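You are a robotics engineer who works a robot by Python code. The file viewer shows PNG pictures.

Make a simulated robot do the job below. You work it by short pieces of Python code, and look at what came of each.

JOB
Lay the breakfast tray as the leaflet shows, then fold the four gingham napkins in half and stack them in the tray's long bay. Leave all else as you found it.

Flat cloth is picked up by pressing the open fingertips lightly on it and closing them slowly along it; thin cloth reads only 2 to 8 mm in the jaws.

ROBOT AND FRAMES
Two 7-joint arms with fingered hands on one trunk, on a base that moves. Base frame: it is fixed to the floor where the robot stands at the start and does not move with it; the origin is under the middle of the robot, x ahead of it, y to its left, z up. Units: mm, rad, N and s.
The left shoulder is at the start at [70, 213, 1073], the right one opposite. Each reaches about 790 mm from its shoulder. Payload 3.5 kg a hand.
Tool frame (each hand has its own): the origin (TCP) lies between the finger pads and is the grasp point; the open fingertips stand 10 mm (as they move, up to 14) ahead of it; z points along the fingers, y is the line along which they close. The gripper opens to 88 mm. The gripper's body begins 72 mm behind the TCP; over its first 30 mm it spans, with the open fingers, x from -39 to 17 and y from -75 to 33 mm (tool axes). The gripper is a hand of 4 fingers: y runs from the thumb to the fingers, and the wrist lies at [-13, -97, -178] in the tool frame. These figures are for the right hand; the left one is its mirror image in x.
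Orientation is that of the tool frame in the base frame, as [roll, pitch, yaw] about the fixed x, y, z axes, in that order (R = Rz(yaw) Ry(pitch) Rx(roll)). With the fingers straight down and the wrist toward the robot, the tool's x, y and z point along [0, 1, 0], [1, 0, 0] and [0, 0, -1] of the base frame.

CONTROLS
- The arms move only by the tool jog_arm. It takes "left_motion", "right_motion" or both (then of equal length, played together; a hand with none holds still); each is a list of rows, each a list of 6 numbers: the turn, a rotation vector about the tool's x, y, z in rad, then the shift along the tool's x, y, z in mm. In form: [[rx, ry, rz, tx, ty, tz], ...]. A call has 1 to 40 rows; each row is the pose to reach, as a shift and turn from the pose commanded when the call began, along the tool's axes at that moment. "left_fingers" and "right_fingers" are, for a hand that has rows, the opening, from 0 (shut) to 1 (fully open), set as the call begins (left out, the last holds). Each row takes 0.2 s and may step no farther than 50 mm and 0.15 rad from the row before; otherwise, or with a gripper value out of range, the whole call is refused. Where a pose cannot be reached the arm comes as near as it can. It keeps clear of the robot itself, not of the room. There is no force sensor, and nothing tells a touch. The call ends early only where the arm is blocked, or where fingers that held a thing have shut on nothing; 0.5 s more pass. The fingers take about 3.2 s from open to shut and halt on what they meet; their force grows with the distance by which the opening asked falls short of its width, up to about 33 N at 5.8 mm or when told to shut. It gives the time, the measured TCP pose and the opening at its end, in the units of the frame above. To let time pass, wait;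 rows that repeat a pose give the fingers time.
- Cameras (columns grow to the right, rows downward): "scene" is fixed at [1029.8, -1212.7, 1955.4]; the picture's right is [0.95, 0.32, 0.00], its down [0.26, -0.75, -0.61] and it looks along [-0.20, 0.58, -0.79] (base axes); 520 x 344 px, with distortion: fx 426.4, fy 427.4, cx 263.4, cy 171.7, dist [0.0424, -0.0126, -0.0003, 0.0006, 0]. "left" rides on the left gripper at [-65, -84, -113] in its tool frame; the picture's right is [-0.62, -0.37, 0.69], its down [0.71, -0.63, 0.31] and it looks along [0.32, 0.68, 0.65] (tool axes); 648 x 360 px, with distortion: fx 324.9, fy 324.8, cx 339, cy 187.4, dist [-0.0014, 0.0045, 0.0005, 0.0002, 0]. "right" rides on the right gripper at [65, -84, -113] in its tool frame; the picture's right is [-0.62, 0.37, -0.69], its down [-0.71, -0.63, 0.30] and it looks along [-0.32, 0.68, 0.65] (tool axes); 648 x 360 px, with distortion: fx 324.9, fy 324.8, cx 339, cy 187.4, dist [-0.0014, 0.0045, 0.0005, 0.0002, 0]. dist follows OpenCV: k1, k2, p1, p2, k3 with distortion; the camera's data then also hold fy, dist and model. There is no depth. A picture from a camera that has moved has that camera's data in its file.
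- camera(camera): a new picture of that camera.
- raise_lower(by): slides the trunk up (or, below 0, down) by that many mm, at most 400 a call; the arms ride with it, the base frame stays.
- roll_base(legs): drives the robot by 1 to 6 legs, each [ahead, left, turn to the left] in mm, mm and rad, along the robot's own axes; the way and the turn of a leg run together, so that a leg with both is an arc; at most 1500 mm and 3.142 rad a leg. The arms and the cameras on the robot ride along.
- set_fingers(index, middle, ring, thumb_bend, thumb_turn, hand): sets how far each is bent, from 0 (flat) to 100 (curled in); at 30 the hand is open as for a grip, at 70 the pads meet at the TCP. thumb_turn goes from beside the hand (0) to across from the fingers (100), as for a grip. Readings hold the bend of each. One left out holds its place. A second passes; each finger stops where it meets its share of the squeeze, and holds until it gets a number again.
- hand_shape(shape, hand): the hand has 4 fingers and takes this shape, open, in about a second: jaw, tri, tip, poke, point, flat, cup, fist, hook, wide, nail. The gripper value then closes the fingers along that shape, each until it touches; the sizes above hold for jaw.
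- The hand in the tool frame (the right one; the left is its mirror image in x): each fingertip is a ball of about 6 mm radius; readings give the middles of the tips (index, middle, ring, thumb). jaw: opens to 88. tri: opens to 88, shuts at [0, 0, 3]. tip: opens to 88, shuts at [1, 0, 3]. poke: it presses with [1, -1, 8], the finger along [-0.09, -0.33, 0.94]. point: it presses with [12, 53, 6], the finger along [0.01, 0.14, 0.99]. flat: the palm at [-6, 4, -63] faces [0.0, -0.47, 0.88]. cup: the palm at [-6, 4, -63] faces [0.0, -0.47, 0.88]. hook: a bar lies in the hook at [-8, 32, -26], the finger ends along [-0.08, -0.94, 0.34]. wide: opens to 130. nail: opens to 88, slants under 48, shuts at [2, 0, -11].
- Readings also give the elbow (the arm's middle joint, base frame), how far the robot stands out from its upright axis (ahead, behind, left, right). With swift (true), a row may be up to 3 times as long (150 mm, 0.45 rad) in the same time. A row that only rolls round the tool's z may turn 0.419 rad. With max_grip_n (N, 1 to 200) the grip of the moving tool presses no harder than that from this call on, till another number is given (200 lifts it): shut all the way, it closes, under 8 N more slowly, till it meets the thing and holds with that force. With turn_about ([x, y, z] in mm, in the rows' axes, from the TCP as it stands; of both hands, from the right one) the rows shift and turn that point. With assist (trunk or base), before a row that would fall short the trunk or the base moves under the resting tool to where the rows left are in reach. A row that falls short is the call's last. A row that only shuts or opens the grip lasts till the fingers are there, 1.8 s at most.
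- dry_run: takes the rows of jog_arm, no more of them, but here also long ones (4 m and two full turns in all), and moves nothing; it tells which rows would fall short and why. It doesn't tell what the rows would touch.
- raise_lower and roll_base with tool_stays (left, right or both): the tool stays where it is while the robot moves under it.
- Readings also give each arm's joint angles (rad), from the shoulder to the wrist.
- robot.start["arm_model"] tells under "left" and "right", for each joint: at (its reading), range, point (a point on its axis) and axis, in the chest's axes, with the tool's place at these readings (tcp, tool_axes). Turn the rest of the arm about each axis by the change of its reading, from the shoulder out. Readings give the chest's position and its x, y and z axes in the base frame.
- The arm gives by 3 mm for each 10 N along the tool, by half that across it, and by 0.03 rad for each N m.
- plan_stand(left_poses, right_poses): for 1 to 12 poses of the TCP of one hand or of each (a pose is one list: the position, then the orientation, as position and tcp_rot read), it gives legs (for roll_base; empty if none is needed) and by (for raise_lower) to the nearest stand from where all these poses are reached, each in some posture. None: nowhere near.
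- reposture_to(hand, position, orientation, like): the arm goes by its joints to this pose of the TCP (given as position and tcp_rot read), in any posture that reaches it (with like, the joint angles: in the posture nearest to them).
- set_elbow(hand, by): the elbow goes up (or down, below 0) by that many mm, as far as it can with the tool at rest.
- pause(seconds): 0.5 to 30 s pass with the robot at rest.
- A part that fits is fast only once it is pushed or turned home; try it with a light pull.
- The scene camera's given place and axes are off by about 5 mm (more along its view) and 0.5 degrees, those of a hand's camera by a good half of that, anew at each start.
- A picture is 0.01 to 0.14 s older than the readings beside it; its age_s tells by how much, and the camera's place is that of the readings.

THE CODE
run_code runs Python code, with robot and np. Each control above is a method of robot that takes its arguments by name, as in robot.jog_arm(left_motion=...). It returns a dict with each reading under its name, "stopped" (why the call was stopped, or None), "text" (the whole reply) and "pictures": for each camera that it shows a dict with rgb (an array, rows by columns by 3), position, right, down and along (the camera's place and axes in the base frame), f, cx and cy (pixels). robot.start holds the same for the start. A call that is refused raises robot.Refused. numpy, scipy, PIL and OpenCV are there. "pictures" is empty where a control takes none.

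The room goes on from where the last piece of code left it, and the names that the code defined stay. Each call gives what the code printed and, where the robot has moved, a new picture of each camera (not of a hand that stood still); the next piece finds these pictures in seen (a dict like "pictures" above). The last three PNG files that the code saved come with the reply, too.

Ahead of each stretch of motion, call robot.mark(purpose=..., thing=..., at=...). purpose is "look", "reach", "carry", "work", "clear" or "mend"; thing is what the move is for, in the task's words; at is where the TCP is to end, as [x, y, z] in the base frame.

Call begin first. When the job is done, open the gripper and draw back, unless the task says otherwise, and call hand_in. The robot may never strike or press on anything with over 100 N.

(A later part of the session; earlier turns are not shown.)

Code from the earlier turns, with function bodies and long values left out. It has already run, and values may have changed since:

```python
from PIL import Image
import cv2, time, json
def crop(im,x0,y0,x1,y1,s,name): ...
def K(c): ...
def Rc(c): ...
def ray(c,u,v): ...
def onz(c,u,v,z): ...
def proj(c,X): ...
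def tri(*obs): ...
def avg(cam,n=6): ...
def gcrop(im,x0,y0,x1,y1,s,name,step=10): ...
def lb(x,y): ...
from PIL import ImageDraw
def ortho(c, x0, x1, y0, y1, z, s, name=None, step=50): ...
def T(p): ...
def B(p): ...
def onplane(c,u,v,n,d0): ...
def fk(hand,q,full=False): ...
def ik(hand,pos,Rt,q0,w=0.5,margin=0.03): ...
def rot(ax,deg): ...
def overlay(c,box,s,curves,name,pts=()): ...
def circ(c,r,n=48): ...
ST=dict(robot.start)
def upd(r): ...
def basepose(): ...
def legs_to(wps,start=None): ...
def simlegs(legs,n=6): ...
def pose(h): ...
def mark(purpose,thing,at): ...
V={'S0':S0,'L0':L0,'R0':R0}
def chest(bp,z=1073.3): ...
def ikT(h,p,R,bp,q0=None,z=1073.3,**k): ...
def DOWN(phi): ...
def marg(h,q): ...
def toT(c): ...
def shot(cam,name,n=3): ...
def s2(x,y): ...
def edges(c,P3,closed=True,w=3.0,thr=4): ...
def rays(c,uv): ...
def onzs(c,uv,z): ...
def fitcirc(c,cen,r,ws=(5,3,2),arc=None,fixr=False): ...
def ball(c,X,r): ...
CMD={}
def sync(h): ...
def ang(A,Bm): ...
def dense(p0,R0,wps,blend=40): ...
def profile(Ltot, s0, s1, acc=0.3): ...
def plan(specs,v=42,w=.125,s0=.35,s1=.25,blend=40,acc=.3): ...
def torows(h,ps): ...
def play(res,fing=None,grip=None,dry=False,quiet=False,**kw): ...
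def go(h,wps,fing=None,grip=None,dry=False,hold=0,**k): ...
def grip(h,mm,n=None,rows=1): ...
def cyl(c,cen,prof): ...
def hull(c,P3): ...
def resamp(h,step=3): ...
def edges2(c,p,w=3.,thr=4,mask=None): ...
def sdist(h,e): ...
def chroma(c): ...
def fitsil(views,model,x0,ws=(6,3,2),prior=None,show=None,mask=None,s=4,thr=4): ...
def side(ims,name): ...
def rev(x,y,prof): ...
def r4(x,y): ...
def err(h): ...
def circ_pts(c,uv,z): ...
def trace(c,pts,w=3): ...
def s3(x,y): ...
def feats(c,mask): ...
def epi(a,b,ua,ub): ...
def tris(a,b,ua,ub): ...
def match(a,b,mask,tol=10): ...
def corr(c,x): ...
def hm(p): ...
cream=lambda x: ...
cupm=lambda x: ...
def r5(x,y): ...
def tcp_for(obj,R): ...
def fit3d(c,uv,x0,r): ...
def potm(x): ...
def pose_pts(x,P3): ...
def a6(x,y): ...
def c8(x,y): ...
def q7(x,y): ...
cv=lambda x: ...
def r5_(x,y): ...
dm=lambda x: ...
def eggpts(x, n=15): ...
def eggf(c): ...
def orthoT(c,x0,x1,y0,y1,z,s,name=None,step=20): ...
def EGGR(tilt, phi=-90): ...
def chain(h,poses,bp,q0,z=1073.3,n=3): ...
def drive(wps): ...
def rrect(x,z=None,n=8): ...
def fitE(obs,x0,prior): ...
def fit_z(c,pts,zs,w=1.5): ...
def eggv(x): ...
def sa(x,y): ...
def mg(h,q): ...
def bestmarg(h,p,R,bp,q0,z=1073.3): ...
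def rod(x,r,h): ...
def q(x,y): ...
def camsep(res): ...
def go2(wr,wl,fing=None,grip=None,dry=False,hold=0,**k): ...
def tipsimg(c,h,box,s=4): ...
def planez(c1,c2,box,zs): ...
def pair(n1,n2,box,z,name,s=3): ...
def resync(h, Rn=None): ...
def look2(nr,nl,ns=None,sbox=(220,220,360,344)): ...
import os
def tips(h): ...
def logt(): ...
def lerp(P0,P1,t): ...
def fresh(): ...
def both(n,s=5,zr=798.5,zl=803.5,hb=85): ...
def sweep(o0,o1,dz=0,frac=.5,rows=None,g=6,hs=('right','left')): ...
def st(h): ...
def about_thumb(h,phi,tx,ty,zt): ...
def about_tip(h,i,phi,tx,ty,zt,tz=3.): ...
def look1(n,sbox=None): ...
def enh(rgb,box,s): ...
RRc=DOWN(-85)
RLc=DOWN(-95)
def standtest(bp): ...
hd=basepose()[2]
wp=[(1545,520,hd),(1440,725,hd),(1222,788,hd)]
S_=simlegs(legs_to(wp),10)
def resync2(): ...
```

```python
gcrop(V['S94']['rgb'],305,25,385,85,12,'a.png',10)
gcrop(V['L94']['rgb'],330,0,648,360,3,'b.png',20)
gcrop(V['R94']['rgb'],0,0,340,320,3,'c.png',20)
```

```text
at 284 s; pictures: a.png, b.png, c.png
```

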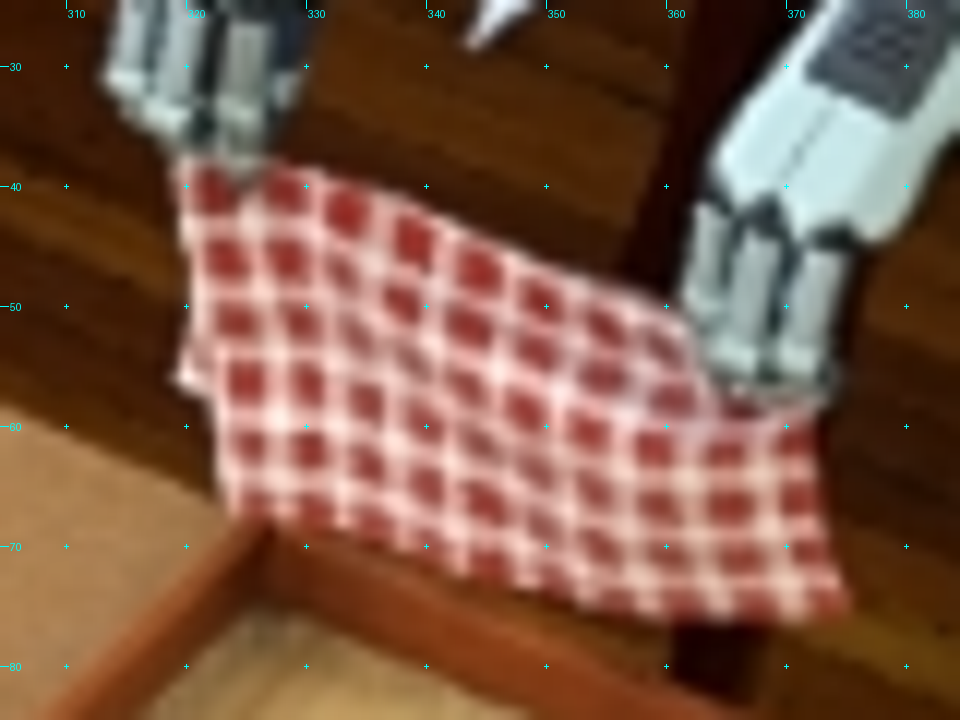

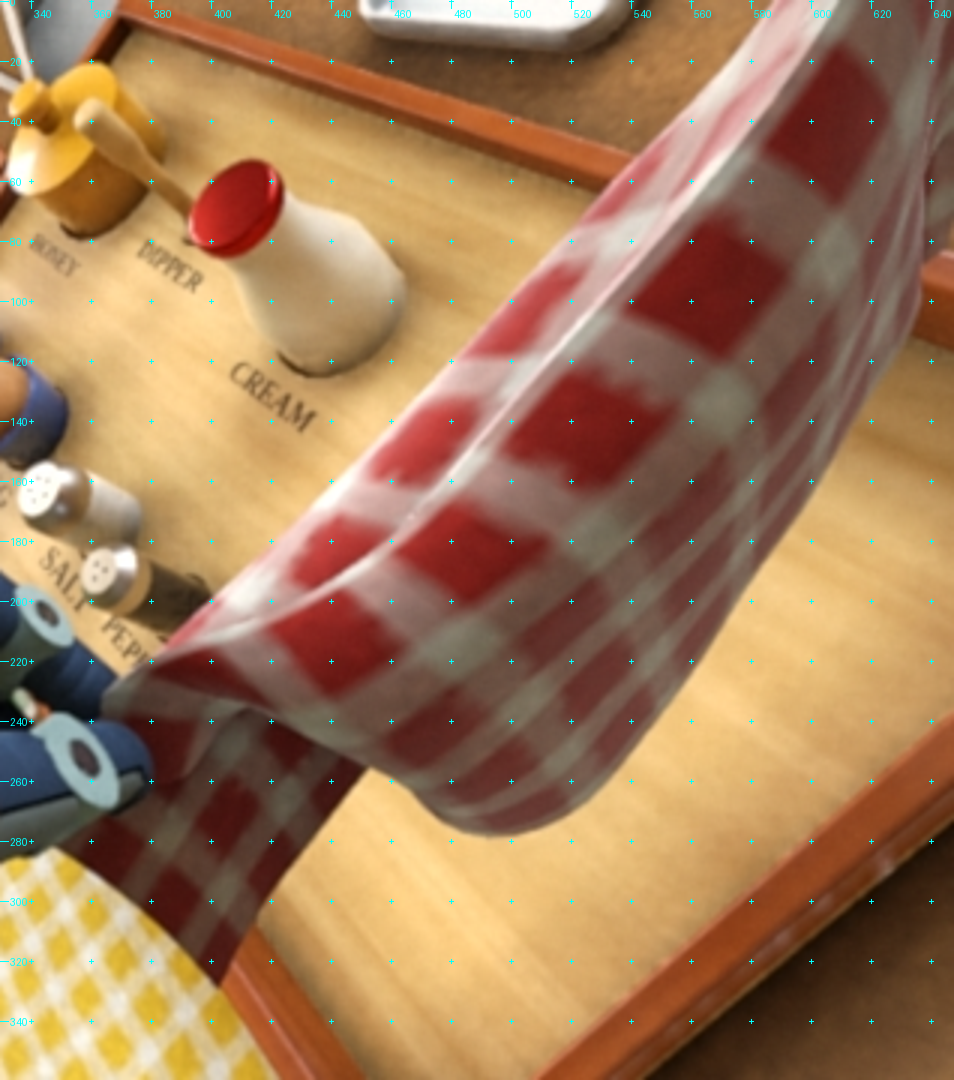

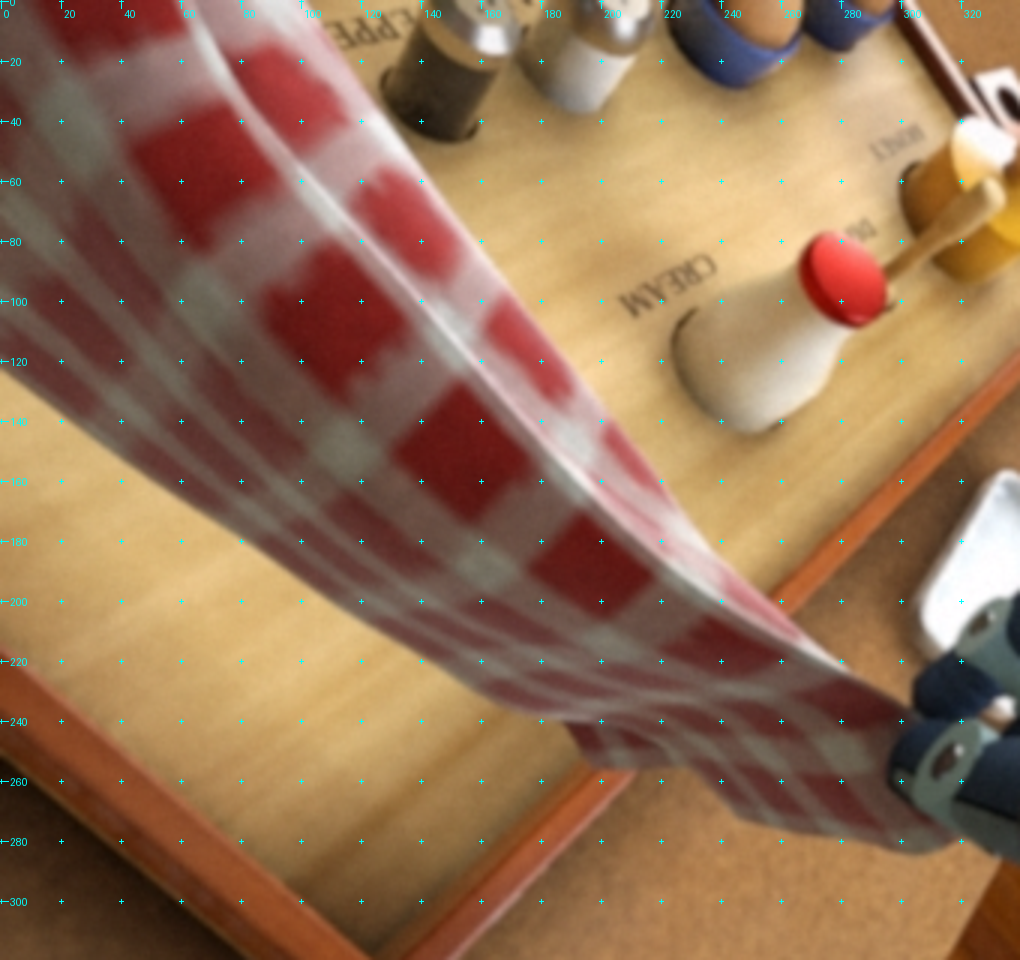

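```python
print(tri((V['L94'],403,327),(V['S94'],375,75.5)))
print(tri((V['R94'],197,256),(V['S94'],323.5,67.5)))
print(tri((V['R94'],245,273),(V['S94'],319,56.5)))
for h in CMD: print(h,tips(h),proj(V['S94'],tips(h)[1]),proj(V['S94'],tips(h)[0]))
# crossings on the near layer
for (ur,vr),(ul,vl) in[((115,150),(607,87)),((68,100),(571,135)),((25,42),(529,178)),((162,188),(636,45))]:
    print(tri((V['R94'],ur,vr),(V['L94'],ul,vl)))
for (ur,vr),(ul,vl) in[((115,150),(571,135)),((68,100),(529,178)),((25,42),(483,218)),((162,188),(607,87))]:
    print('alt',tri((V['R94'],ur,vr),(V['L94'],ul,vl)))
```

```text
(array([935.1, 394.2, 929. ]), [3.752791546907494, 3.7527915469073263])
(array([732.4, 379.1, 881.8]), [2.0820746043131297, 2.0820746043131724])
(array([707.6, 380.1, 921.3]), [0.7764463095493918, 0.7764463095495266])
left [[ 879.2  379.3 1005.6]
 [ 894.8  380.6 1009.1]
 [ 907.7  381.5 1013. ]
 [ 883.7  390.8 1006.3]] [[366.6  55.2]] [[362.3  54.6]]
right [[ 718.6  377.6 1002.7]
 [ 702.2  383.8 1007.7]
 [ 690.1  381.8 1011.2]
 [ 714.2  390.3 1005. ]] [[320.6  35.9]] [[323.3  39.5]]
(array([ 790.8,  428.7, 1024. ]), [1.88073713023119, 1.8807371302311446])
(array([ 806.1,  430.4, 1026. ]), [0.8630532771651643, 0.8630532771651492])
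(array([ 821.3,  429.5, 1026.9]), [0.120684596230098, 0.12068459623002048])
(array([ 775.9,  423.9, 1018.5]), [1.926004628483481, 1.9260046284834376])
alt (array([797.4, 415.2, 991.6]), [1.0895697868572674, 1.0895697868572223])
alt (array([818.2, 415.8, 993.7]), [1.048767190064329, 1.0487671900643811])
alt (array([840.8, 411.8, 991.2]), [0.6660633773288134, 0.666063377328907])
alt (array([777.2, 411.9, 990.3]), [0.9537066502077304, 0.9537066502077153])
at 284 s; pictures: none, as the robot has not moved
```

```python
S93s=dict(V['S93']);S93s['position']=np.array(V['S93']['position'])+(np.array(V['L94']['position'])-np.array(V['L93']['position'])+np.array(V['R94']['position'])-np.array(V['R93']['position']))/2
gcrop(V['S93']['rgb'],245,222,340,300,11,'a.png',10)
print(tri((V['L94'],403,327),(V['S94'],375,75.5),(S93s,333,292.5)),tri((V['S94'],375,75.5),(S93s,333,292.5)))
print(tri((V['R94'],197,256),(V['S94'],323.5,67.5),(S93s,263,261)),tri((V['S94'],323.5,67.5),(S93s,263,261)))
print(tri((V['R94'],245,273),(V['S94'],319,56.5),(S93s,256,249)),tri((V['S94'],319,56.5),(S93s,256,249)))
def vplane(c,b,a0,a1,z0,z1,s):
    aa,zz=np.meshgrid(a0+(np.arange(int((a1-a0)*s))+.5)/s,z1-(np.arange(int((z1-z0)*s))+.5)/s)
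    uv=proj(c,np.stack([aa,np.full_like(aa,b),zz],-1).reshape(-1,3)).astype(np.float32)
    I=Image.fromarray(cv2.remap(c['rgb'],uv[:,0].reshape(aa.shape),uv[:,1].reshape(aa.shape),cv2.INTER_CUBIC));d=ImageDraw.Draw(I)
    for a in range(int(np.ceil(a0/20))*20,a1,20):
        d.text(((a-a0)*s-8,0),str(a),fill=(0,255,255))
        for z in range(int(np.ceil(z0/20))*20,z1,20):
            d.text((0,(z1-z)*s-5),str(z),fill=(0,255,255));u,v=(a-a0)*s,(z1-z)*s;d.line([u-3,v,u+3,v],fill=(0,255,255));d.line([u,v-3,u,v+3],fill=(0,255,255))
    return I
vplane(V['S94'],378,660,980,850,1060,3.5).save('b.png')
```

```text
(array([935.8, 392.9, 928.3]), [3.6983016850978383, 4.155847628515139, 1.7865424195195667]) (array([938.8, 388.8, 935.2]), [1.6839917518515883, 1.6839917518514624])
(array([732.1, 377.3, 880.8]), [2.0788787780120166, 3.137537649627078, 2.732853581211347]) (array([735.7, 372.5, 887.2]), [1.9313855508842803, 1.9313855508843667])
(array([707.4, 378.5, 920.4]), [1.3019460078184517, 2.032078015751918, 2.445300822118683]) (array([710.6, 373.6, 926.5]), [1.0451029920417885, 1.0451029920417572])
at 284 s; pictures: a.png, b.png
```

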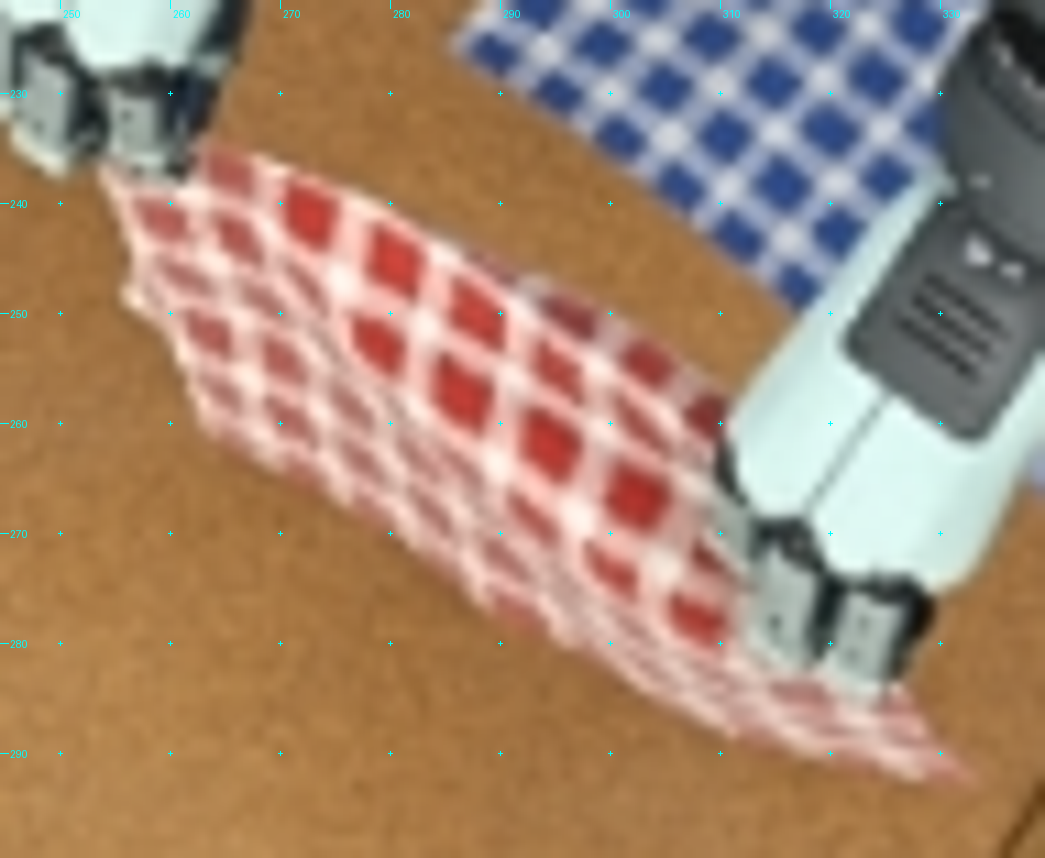

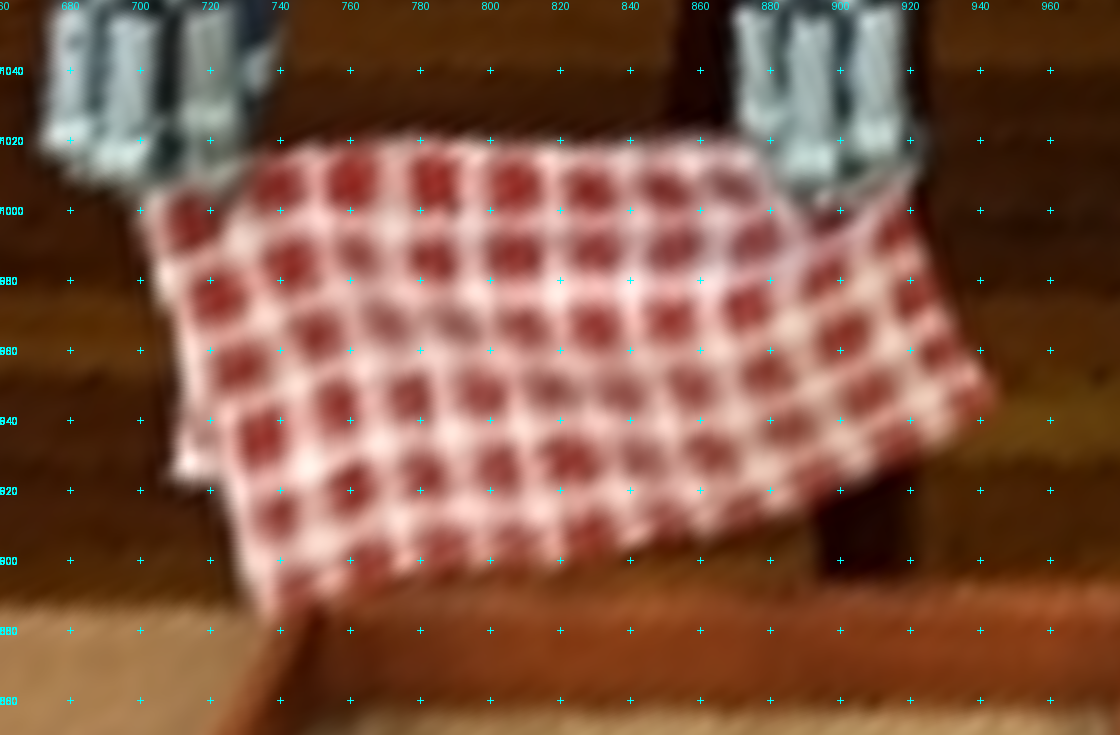

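```python
print(CMD['right'][0],CMD['left'][0])
mark('carry','red napkin',[914,395,985])
go2([(CMD['right'][0]+[22.5,10,-25],RRc)],[(CMD['left'][0]+[27.5,10,-25],RLc)],v=8,s0=.3,s1=.2)
for h in CMD:print(ST[h+'_bend'],ST[h+'_fingertips'])
```

```text
[ 712.   384.3 1008.8] [ 887.1  384.5 1010.1]
right t=286.6 at [736.2 394.6 983.2] err [ 1.7  0.3 -0.6] rot err mrad [ 0.2  2.  -1.8] open 0.0
left t=286.6 at [914.6 393.5 984.2] err [ 0.  -0.9 -0.9] rot err mrad [ 5.6 -0.5 -2.3] open 0.0
[70.0, 72.0, 73.0, 70.0, 100.0] [[-6.2, 5.8, 3.1], [9.2, 3.1, -0.4], [22.0, 1.0, -4.3], [-2.8, -6.1, 2.4]]
[67.0, 73.0, 73.0, 72.0, 100.0] [[6.2, 7.3, 4.7], [-9.6, -0.3, -0.3], [-21.8, 0.7, -3.8], [2.9, -5.7, 2.4]]
at 287 s; pictures: scene, right, left
```

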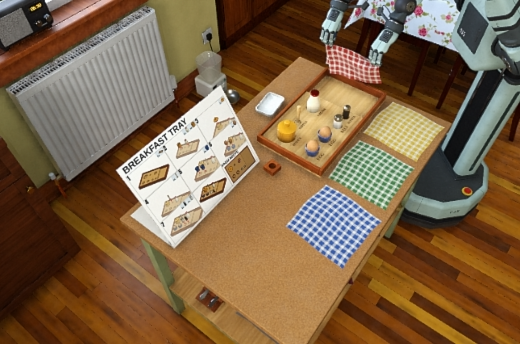

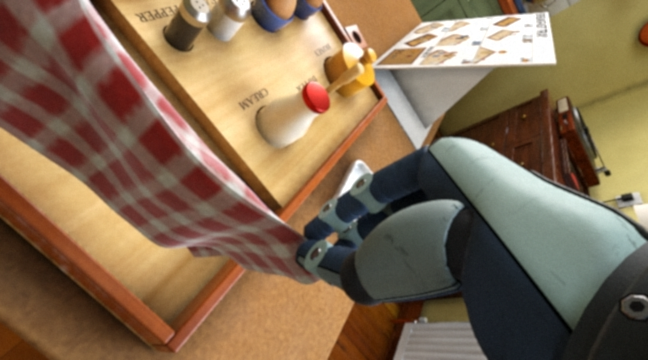

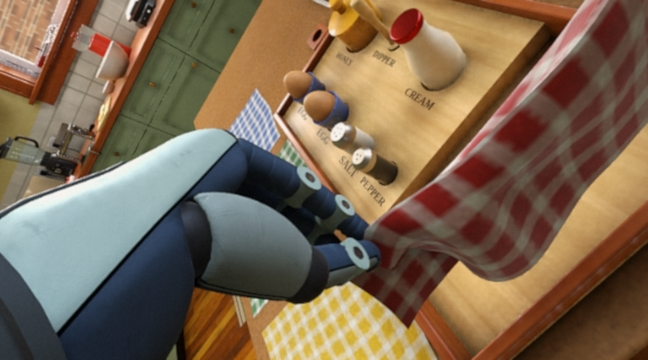

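```python
look1(95);shot('scene','S95',2);vplane(V['S95'],390,680,1000,820,1030,3.5).save('b.png')
```

```text
at 287 s; pictures: a.png, b.png
```

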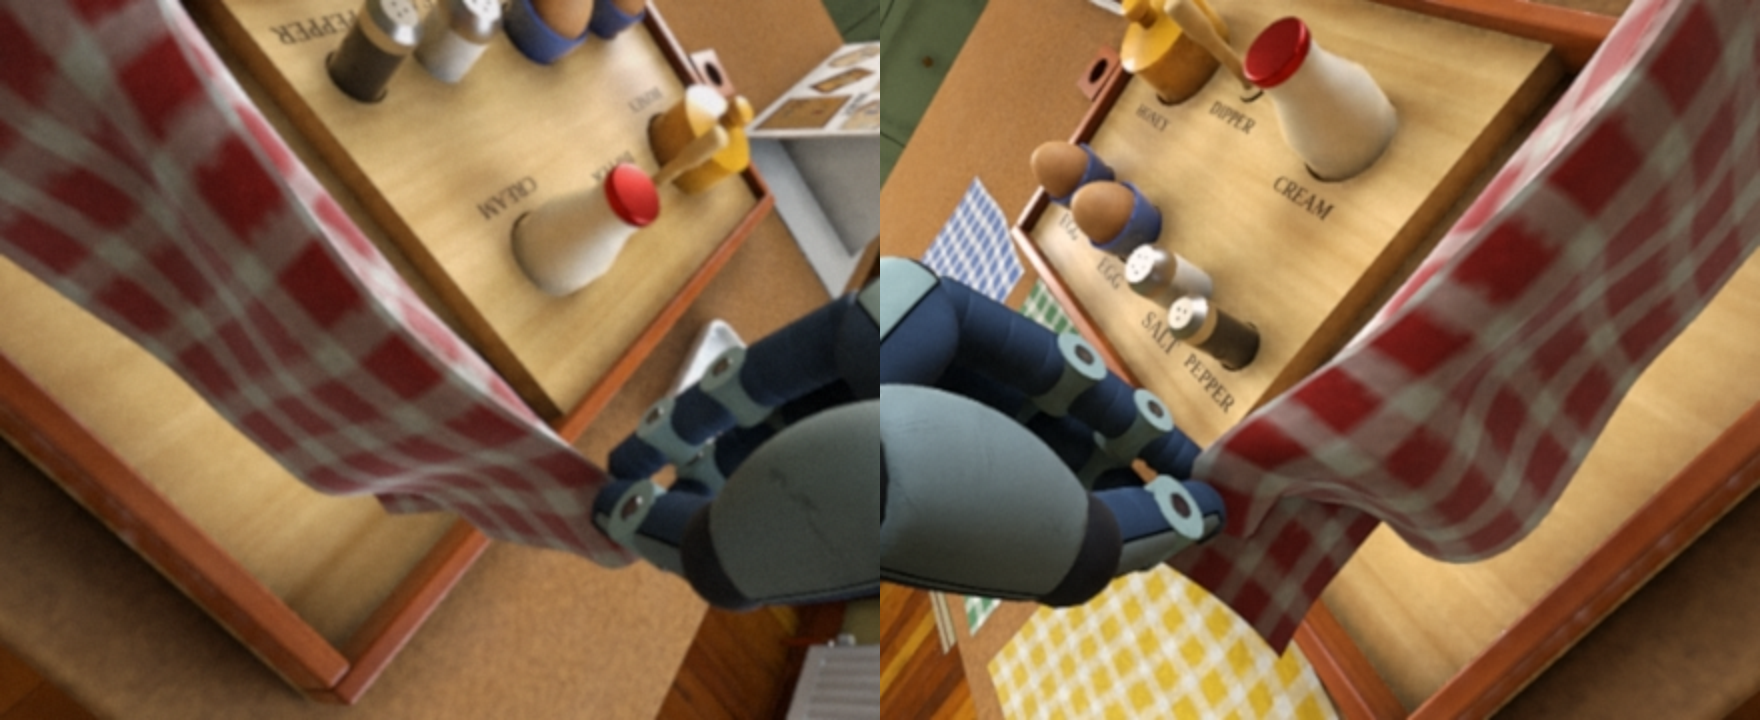

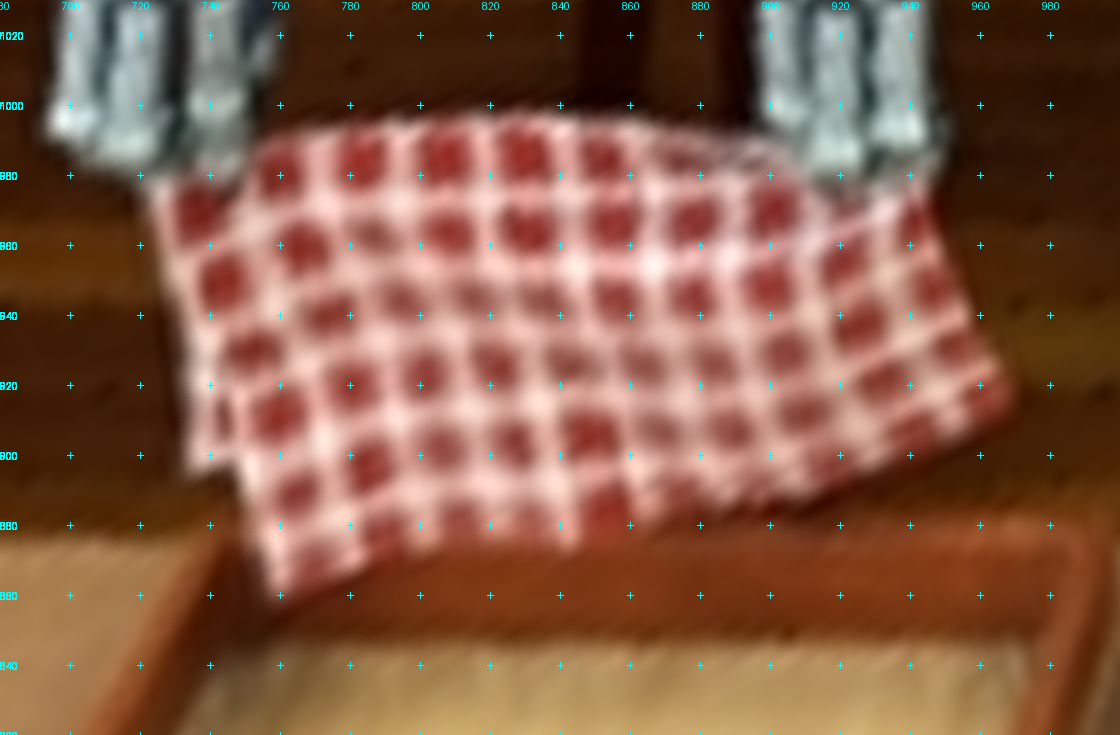

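```python
aR=CMD['right'][0][0]+1;aL=CMD['left'][0][0]+1
mark('carry','red napkin',[aL,334,826])
wr=[np.array([aR,410,940.]),np.array([aR,378,906.]),np.array([aR,398,904.])]
wl=[np.array([aL,404,938.]),np.array([aL,392,905.]),np.array([aL,398,898.])]
go2(wr,wl,v=9,s0=.4,s1=.4,blend=12)
look1(96,(300,40,400,120))
```

```text
right t=289.9 at [736.6 398.1 903.4] err [ 1.1  0.1 -0.6] rot err mrad [-1.6 -0.1 -1.8] open 0.0
left t=289.9 at [916.  398.2 896.8] err [ 0.4  0.2 -1.2] rot err mrad [ 4.4 -2.4 -3.3] open 0.0
at 290 s; pictures: scene, right, left, a.png, d.png
```

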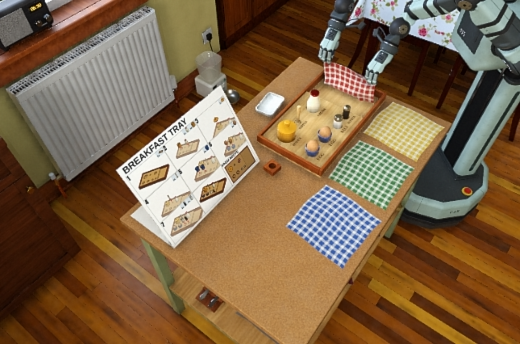

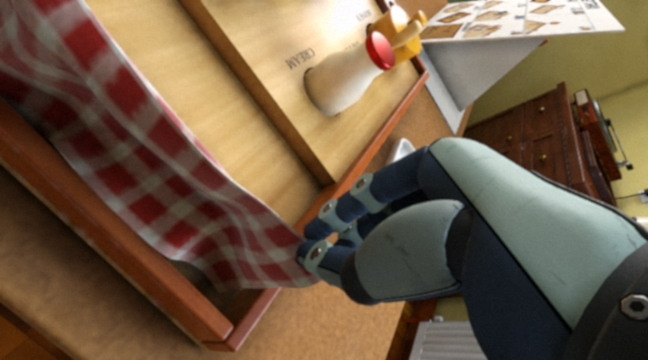

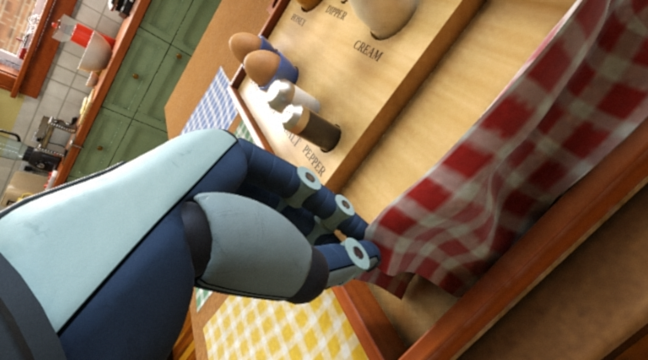

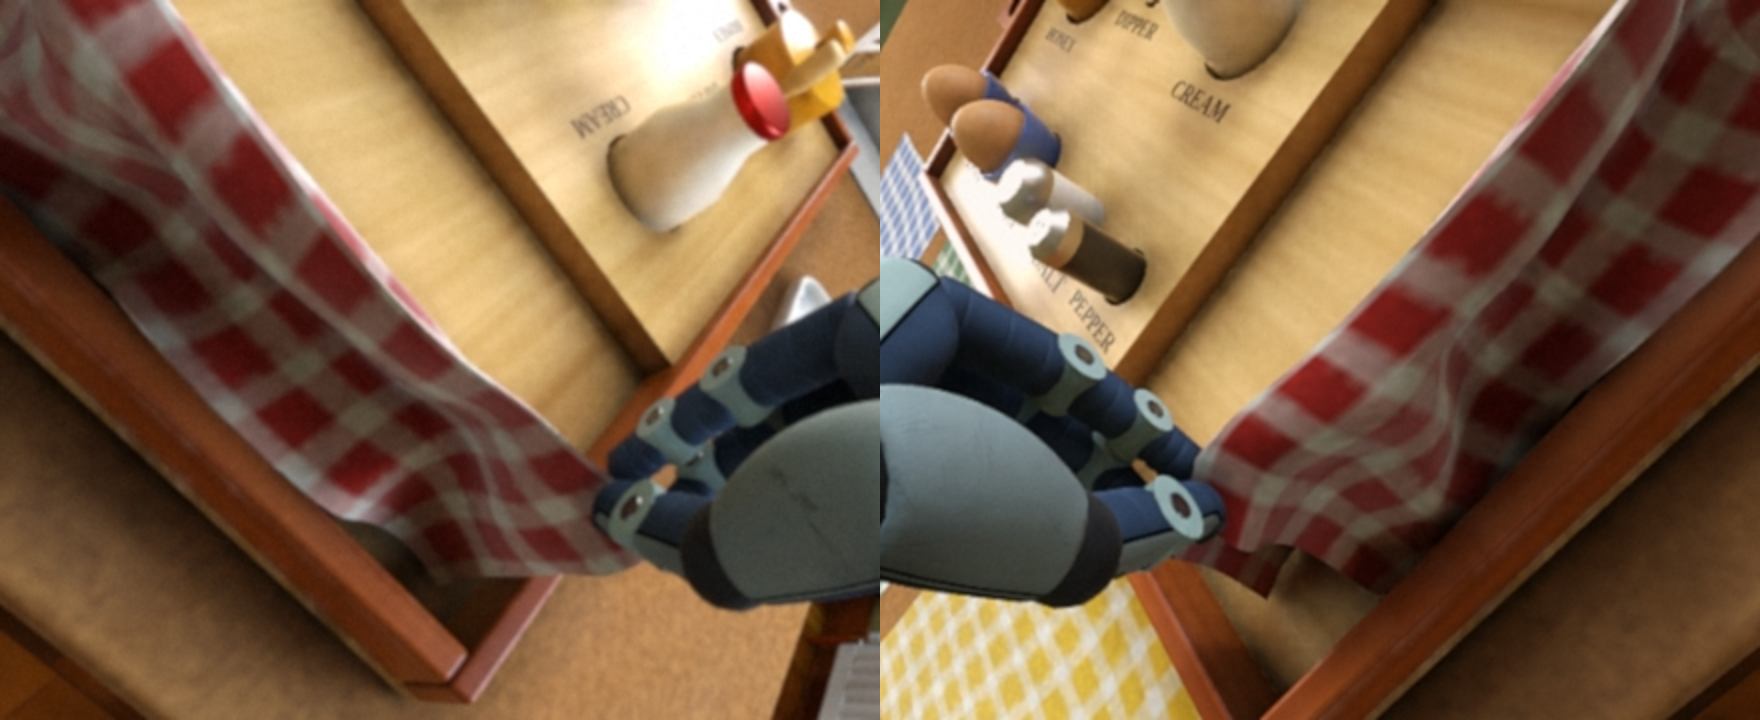

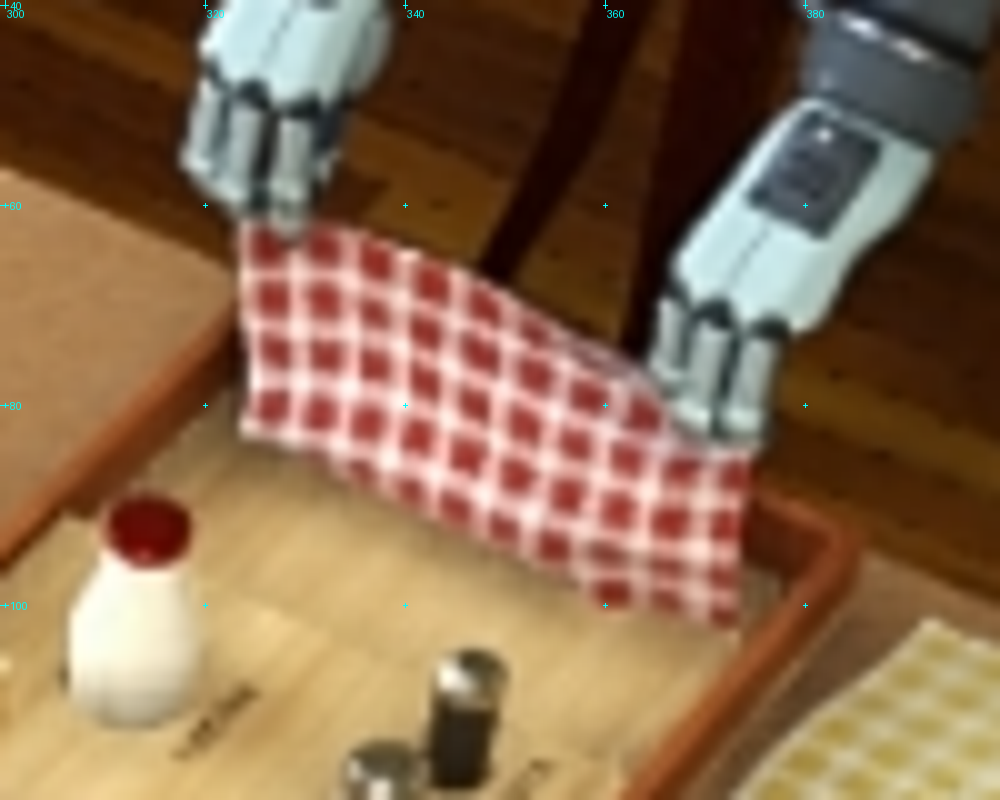

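```python
print(tri((V['L96'],403,298),(V['S96'],373,102.5)))
for z in(812,825,840):print(z,onz(V['L96'],461,297,z),onz(V['R96'],218,291,z-4))
side([enh(V['R96']['rgb'],(120,190,340,340),4),enh(V['L96']['rgb'],(340,180,560,330),4)],'a.png')
```

```text
(array([955. , 391.7, 809.3]), [4.310264920934424, 4.310264920934297])
812 [917.9 417.5 812. ] [734. 411. 808.]
825 [914.  422.1 825. ] [737.8 415.8 821. ]
840 [909.5 427.4 840. ] [742.1 421.4 836. ]
at 290 s; pictures: a.png
```

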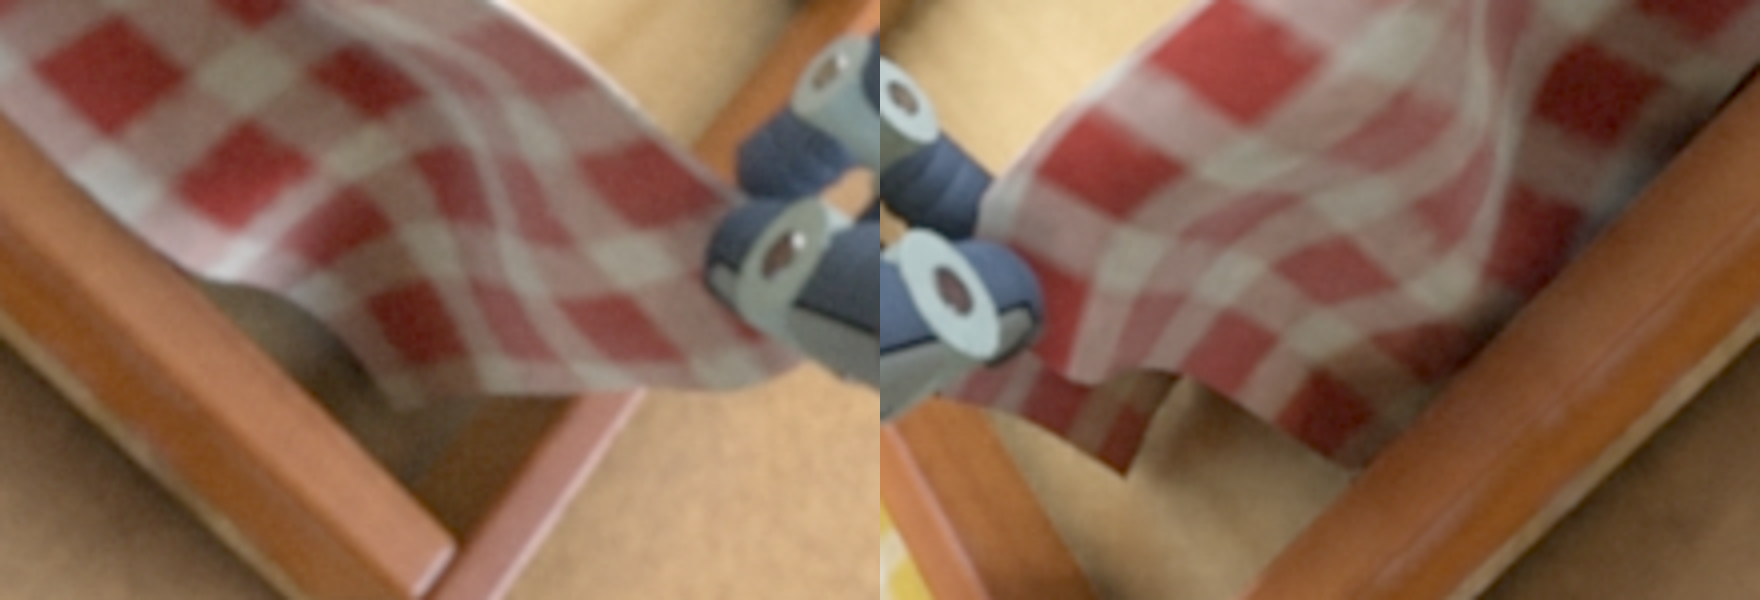

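```python
wr=[np.array([aR,402,905.]),np.array([aR+2,402,898.]),np.array([aR+4,386,882.]),np.array([aR+6,358,856.]),np.array([aR+7,326,829.])]
wl=[np.array([aL,412,906.]),np.array([aL+1,416,895.]),np.array([aL+3,398,878.]),np.array([aL+5,366,853.]),np.array([aL+6,329,829.])]
mark('carry','red napkin',wl[-1])
go2(wr,wl,v=9,s0=.4,s1=.3,blend=10)
look1(97,(300,40,400,120))
orthoT(V['R97'],700,990,260,450,812,3,'t1.png',20);orthoT(V['L97'],700,990,260,450,818,3,'t2.png',20);side([Image.open('t1.png'),Image.open('t2.png')],'b.png');os.remove('t1.png');os.remove('t2.png')
```

```text
right t=294.1 at [742.3 325.6 833. ] err [-0.2 -0.4  4. ] rot err mrad [-4.2  6.7 -4.8] open 0.0
left t=294.1 at [922.4 330.3 827.9] err [ 0.8  1.3 -1.1] rot err mrad [ 3.4 -2.3 -3.3] open 0.0
at 294 s; pictures: scene, right, left, a.png, d.png, b.png
```

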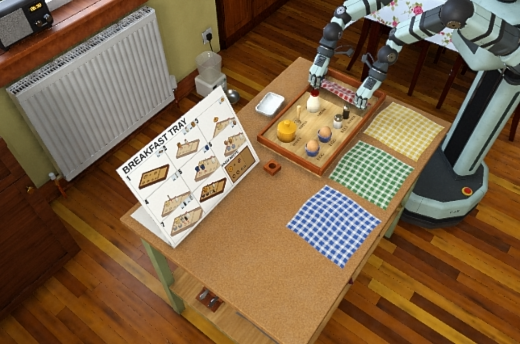

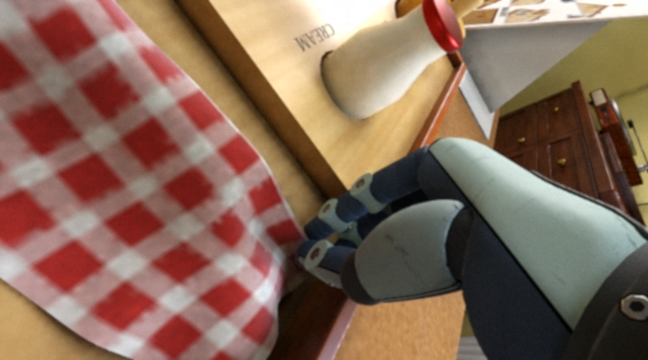

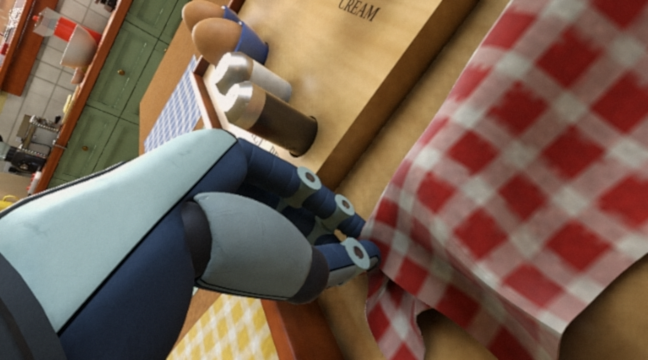

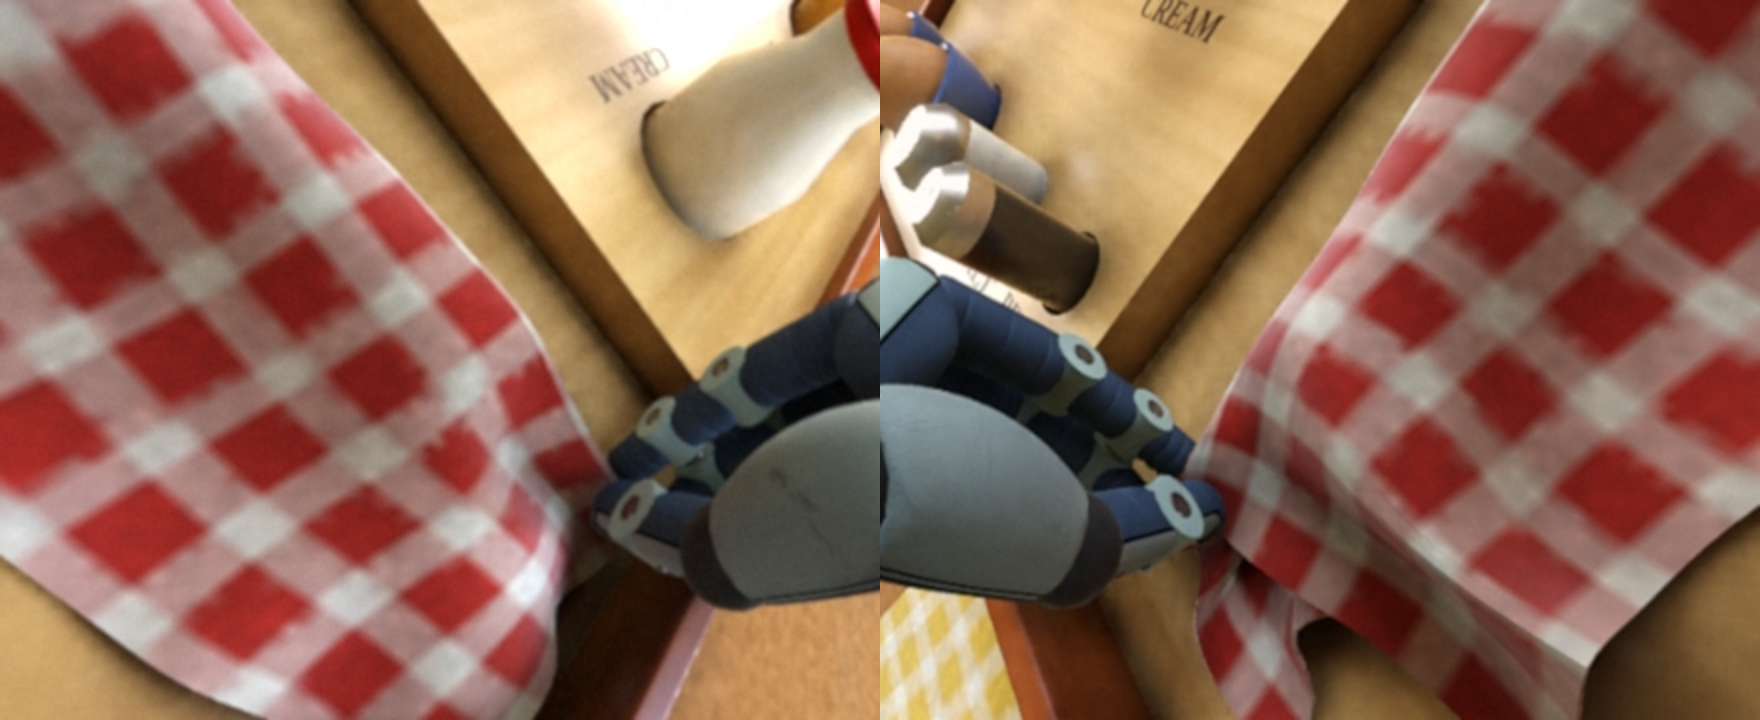

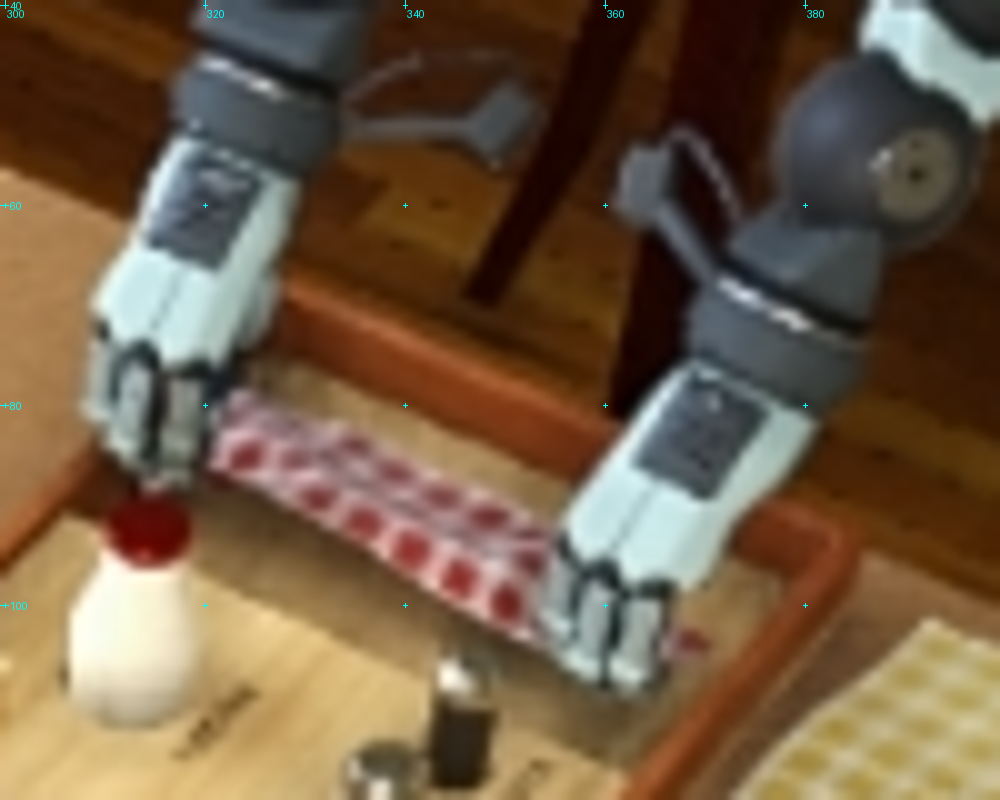

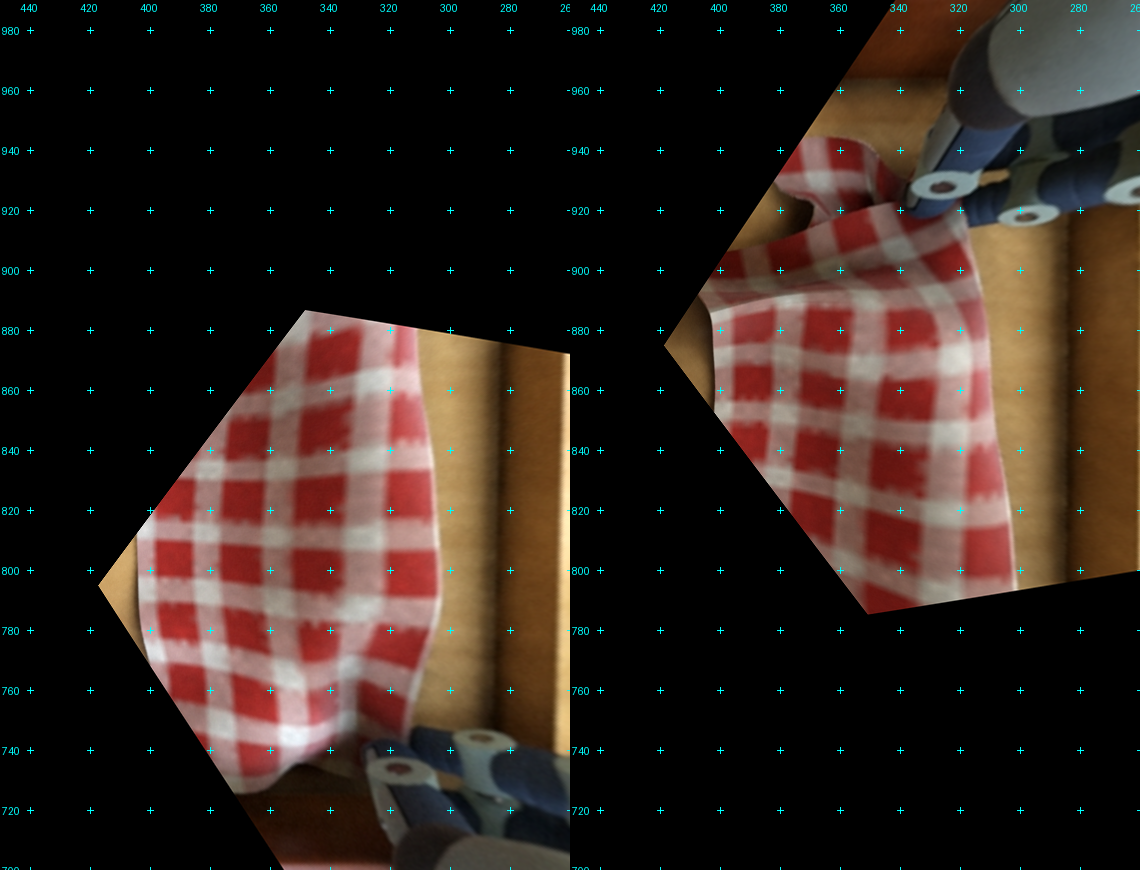

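```python
a1,a2=741.5,920.5
mark('mend','red napkin',[a2,326,839])
wr=[np.array([a1,345,880.]),np.array([a1,400,972.]),np.array([a1,455,972.]),np.array([a1,455,932.])]
wl=[np.array([a2,345,878.]),np.array([a2,400,968.]),np.array([a2,458,965.]),np.array([a2,458,915.])]
go2(wr,wl,v=20,s0=.3,s1=.3,blend=30,dry=True)
go2(wr,wl,v=20,s0=.3,s1=.3,blend=30)
look1(98,(300,20,410,120))
for h in CMD:print(ST[h+'_bend'],ST[h+'_fingertips'])
```

```text
16 rows: every row is in reach
left fingertips at the last pose, as now bent (base frame): [[1009.0, 158.0, 911.0], [1024.0, 155.0, 914.0], [1036.0, 151.0, 918.0], [1016.0, 168.0, 911.0]]
right fingertips at the last pose, as now bent (base frame): [[850.0, 203.0, 928.0], [837.0, 212.0, 933.0], [827.0, 223.0, 943.0], [850.0, 215.0, 930.0]]
right t=297.7 at [742.3 455.3 931.6] err [ 0.8  0.3 -0.4] rot err mrad [-1.8  1.9 -3.8] open 0.0
left t=297.7 at [920.5 458.1 914.3] err [ 0.   0.1 -0.7] rot err mrad [ 3.4 -2.3 -3.3] open 0.0
[70.0, 72.0, 73.0, 70.0, 100.0] [[-6.2, 5.8, 3.1], [9.2, 1.9, 0.2], [22.0, 1.0, -4.3], [-2.8, -6.1, 2.4]]
[67.0, 73.0, 73.0, 72.0, 100.0] [[6.2, 7.3, 4.7], [-9.6, -0.3, -0.3], [-21.6, 1.7, -4.0], [2.9, -5.7, 2.4]]
at 298 s; pictures: scene, right, left, a.png, d.png
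```

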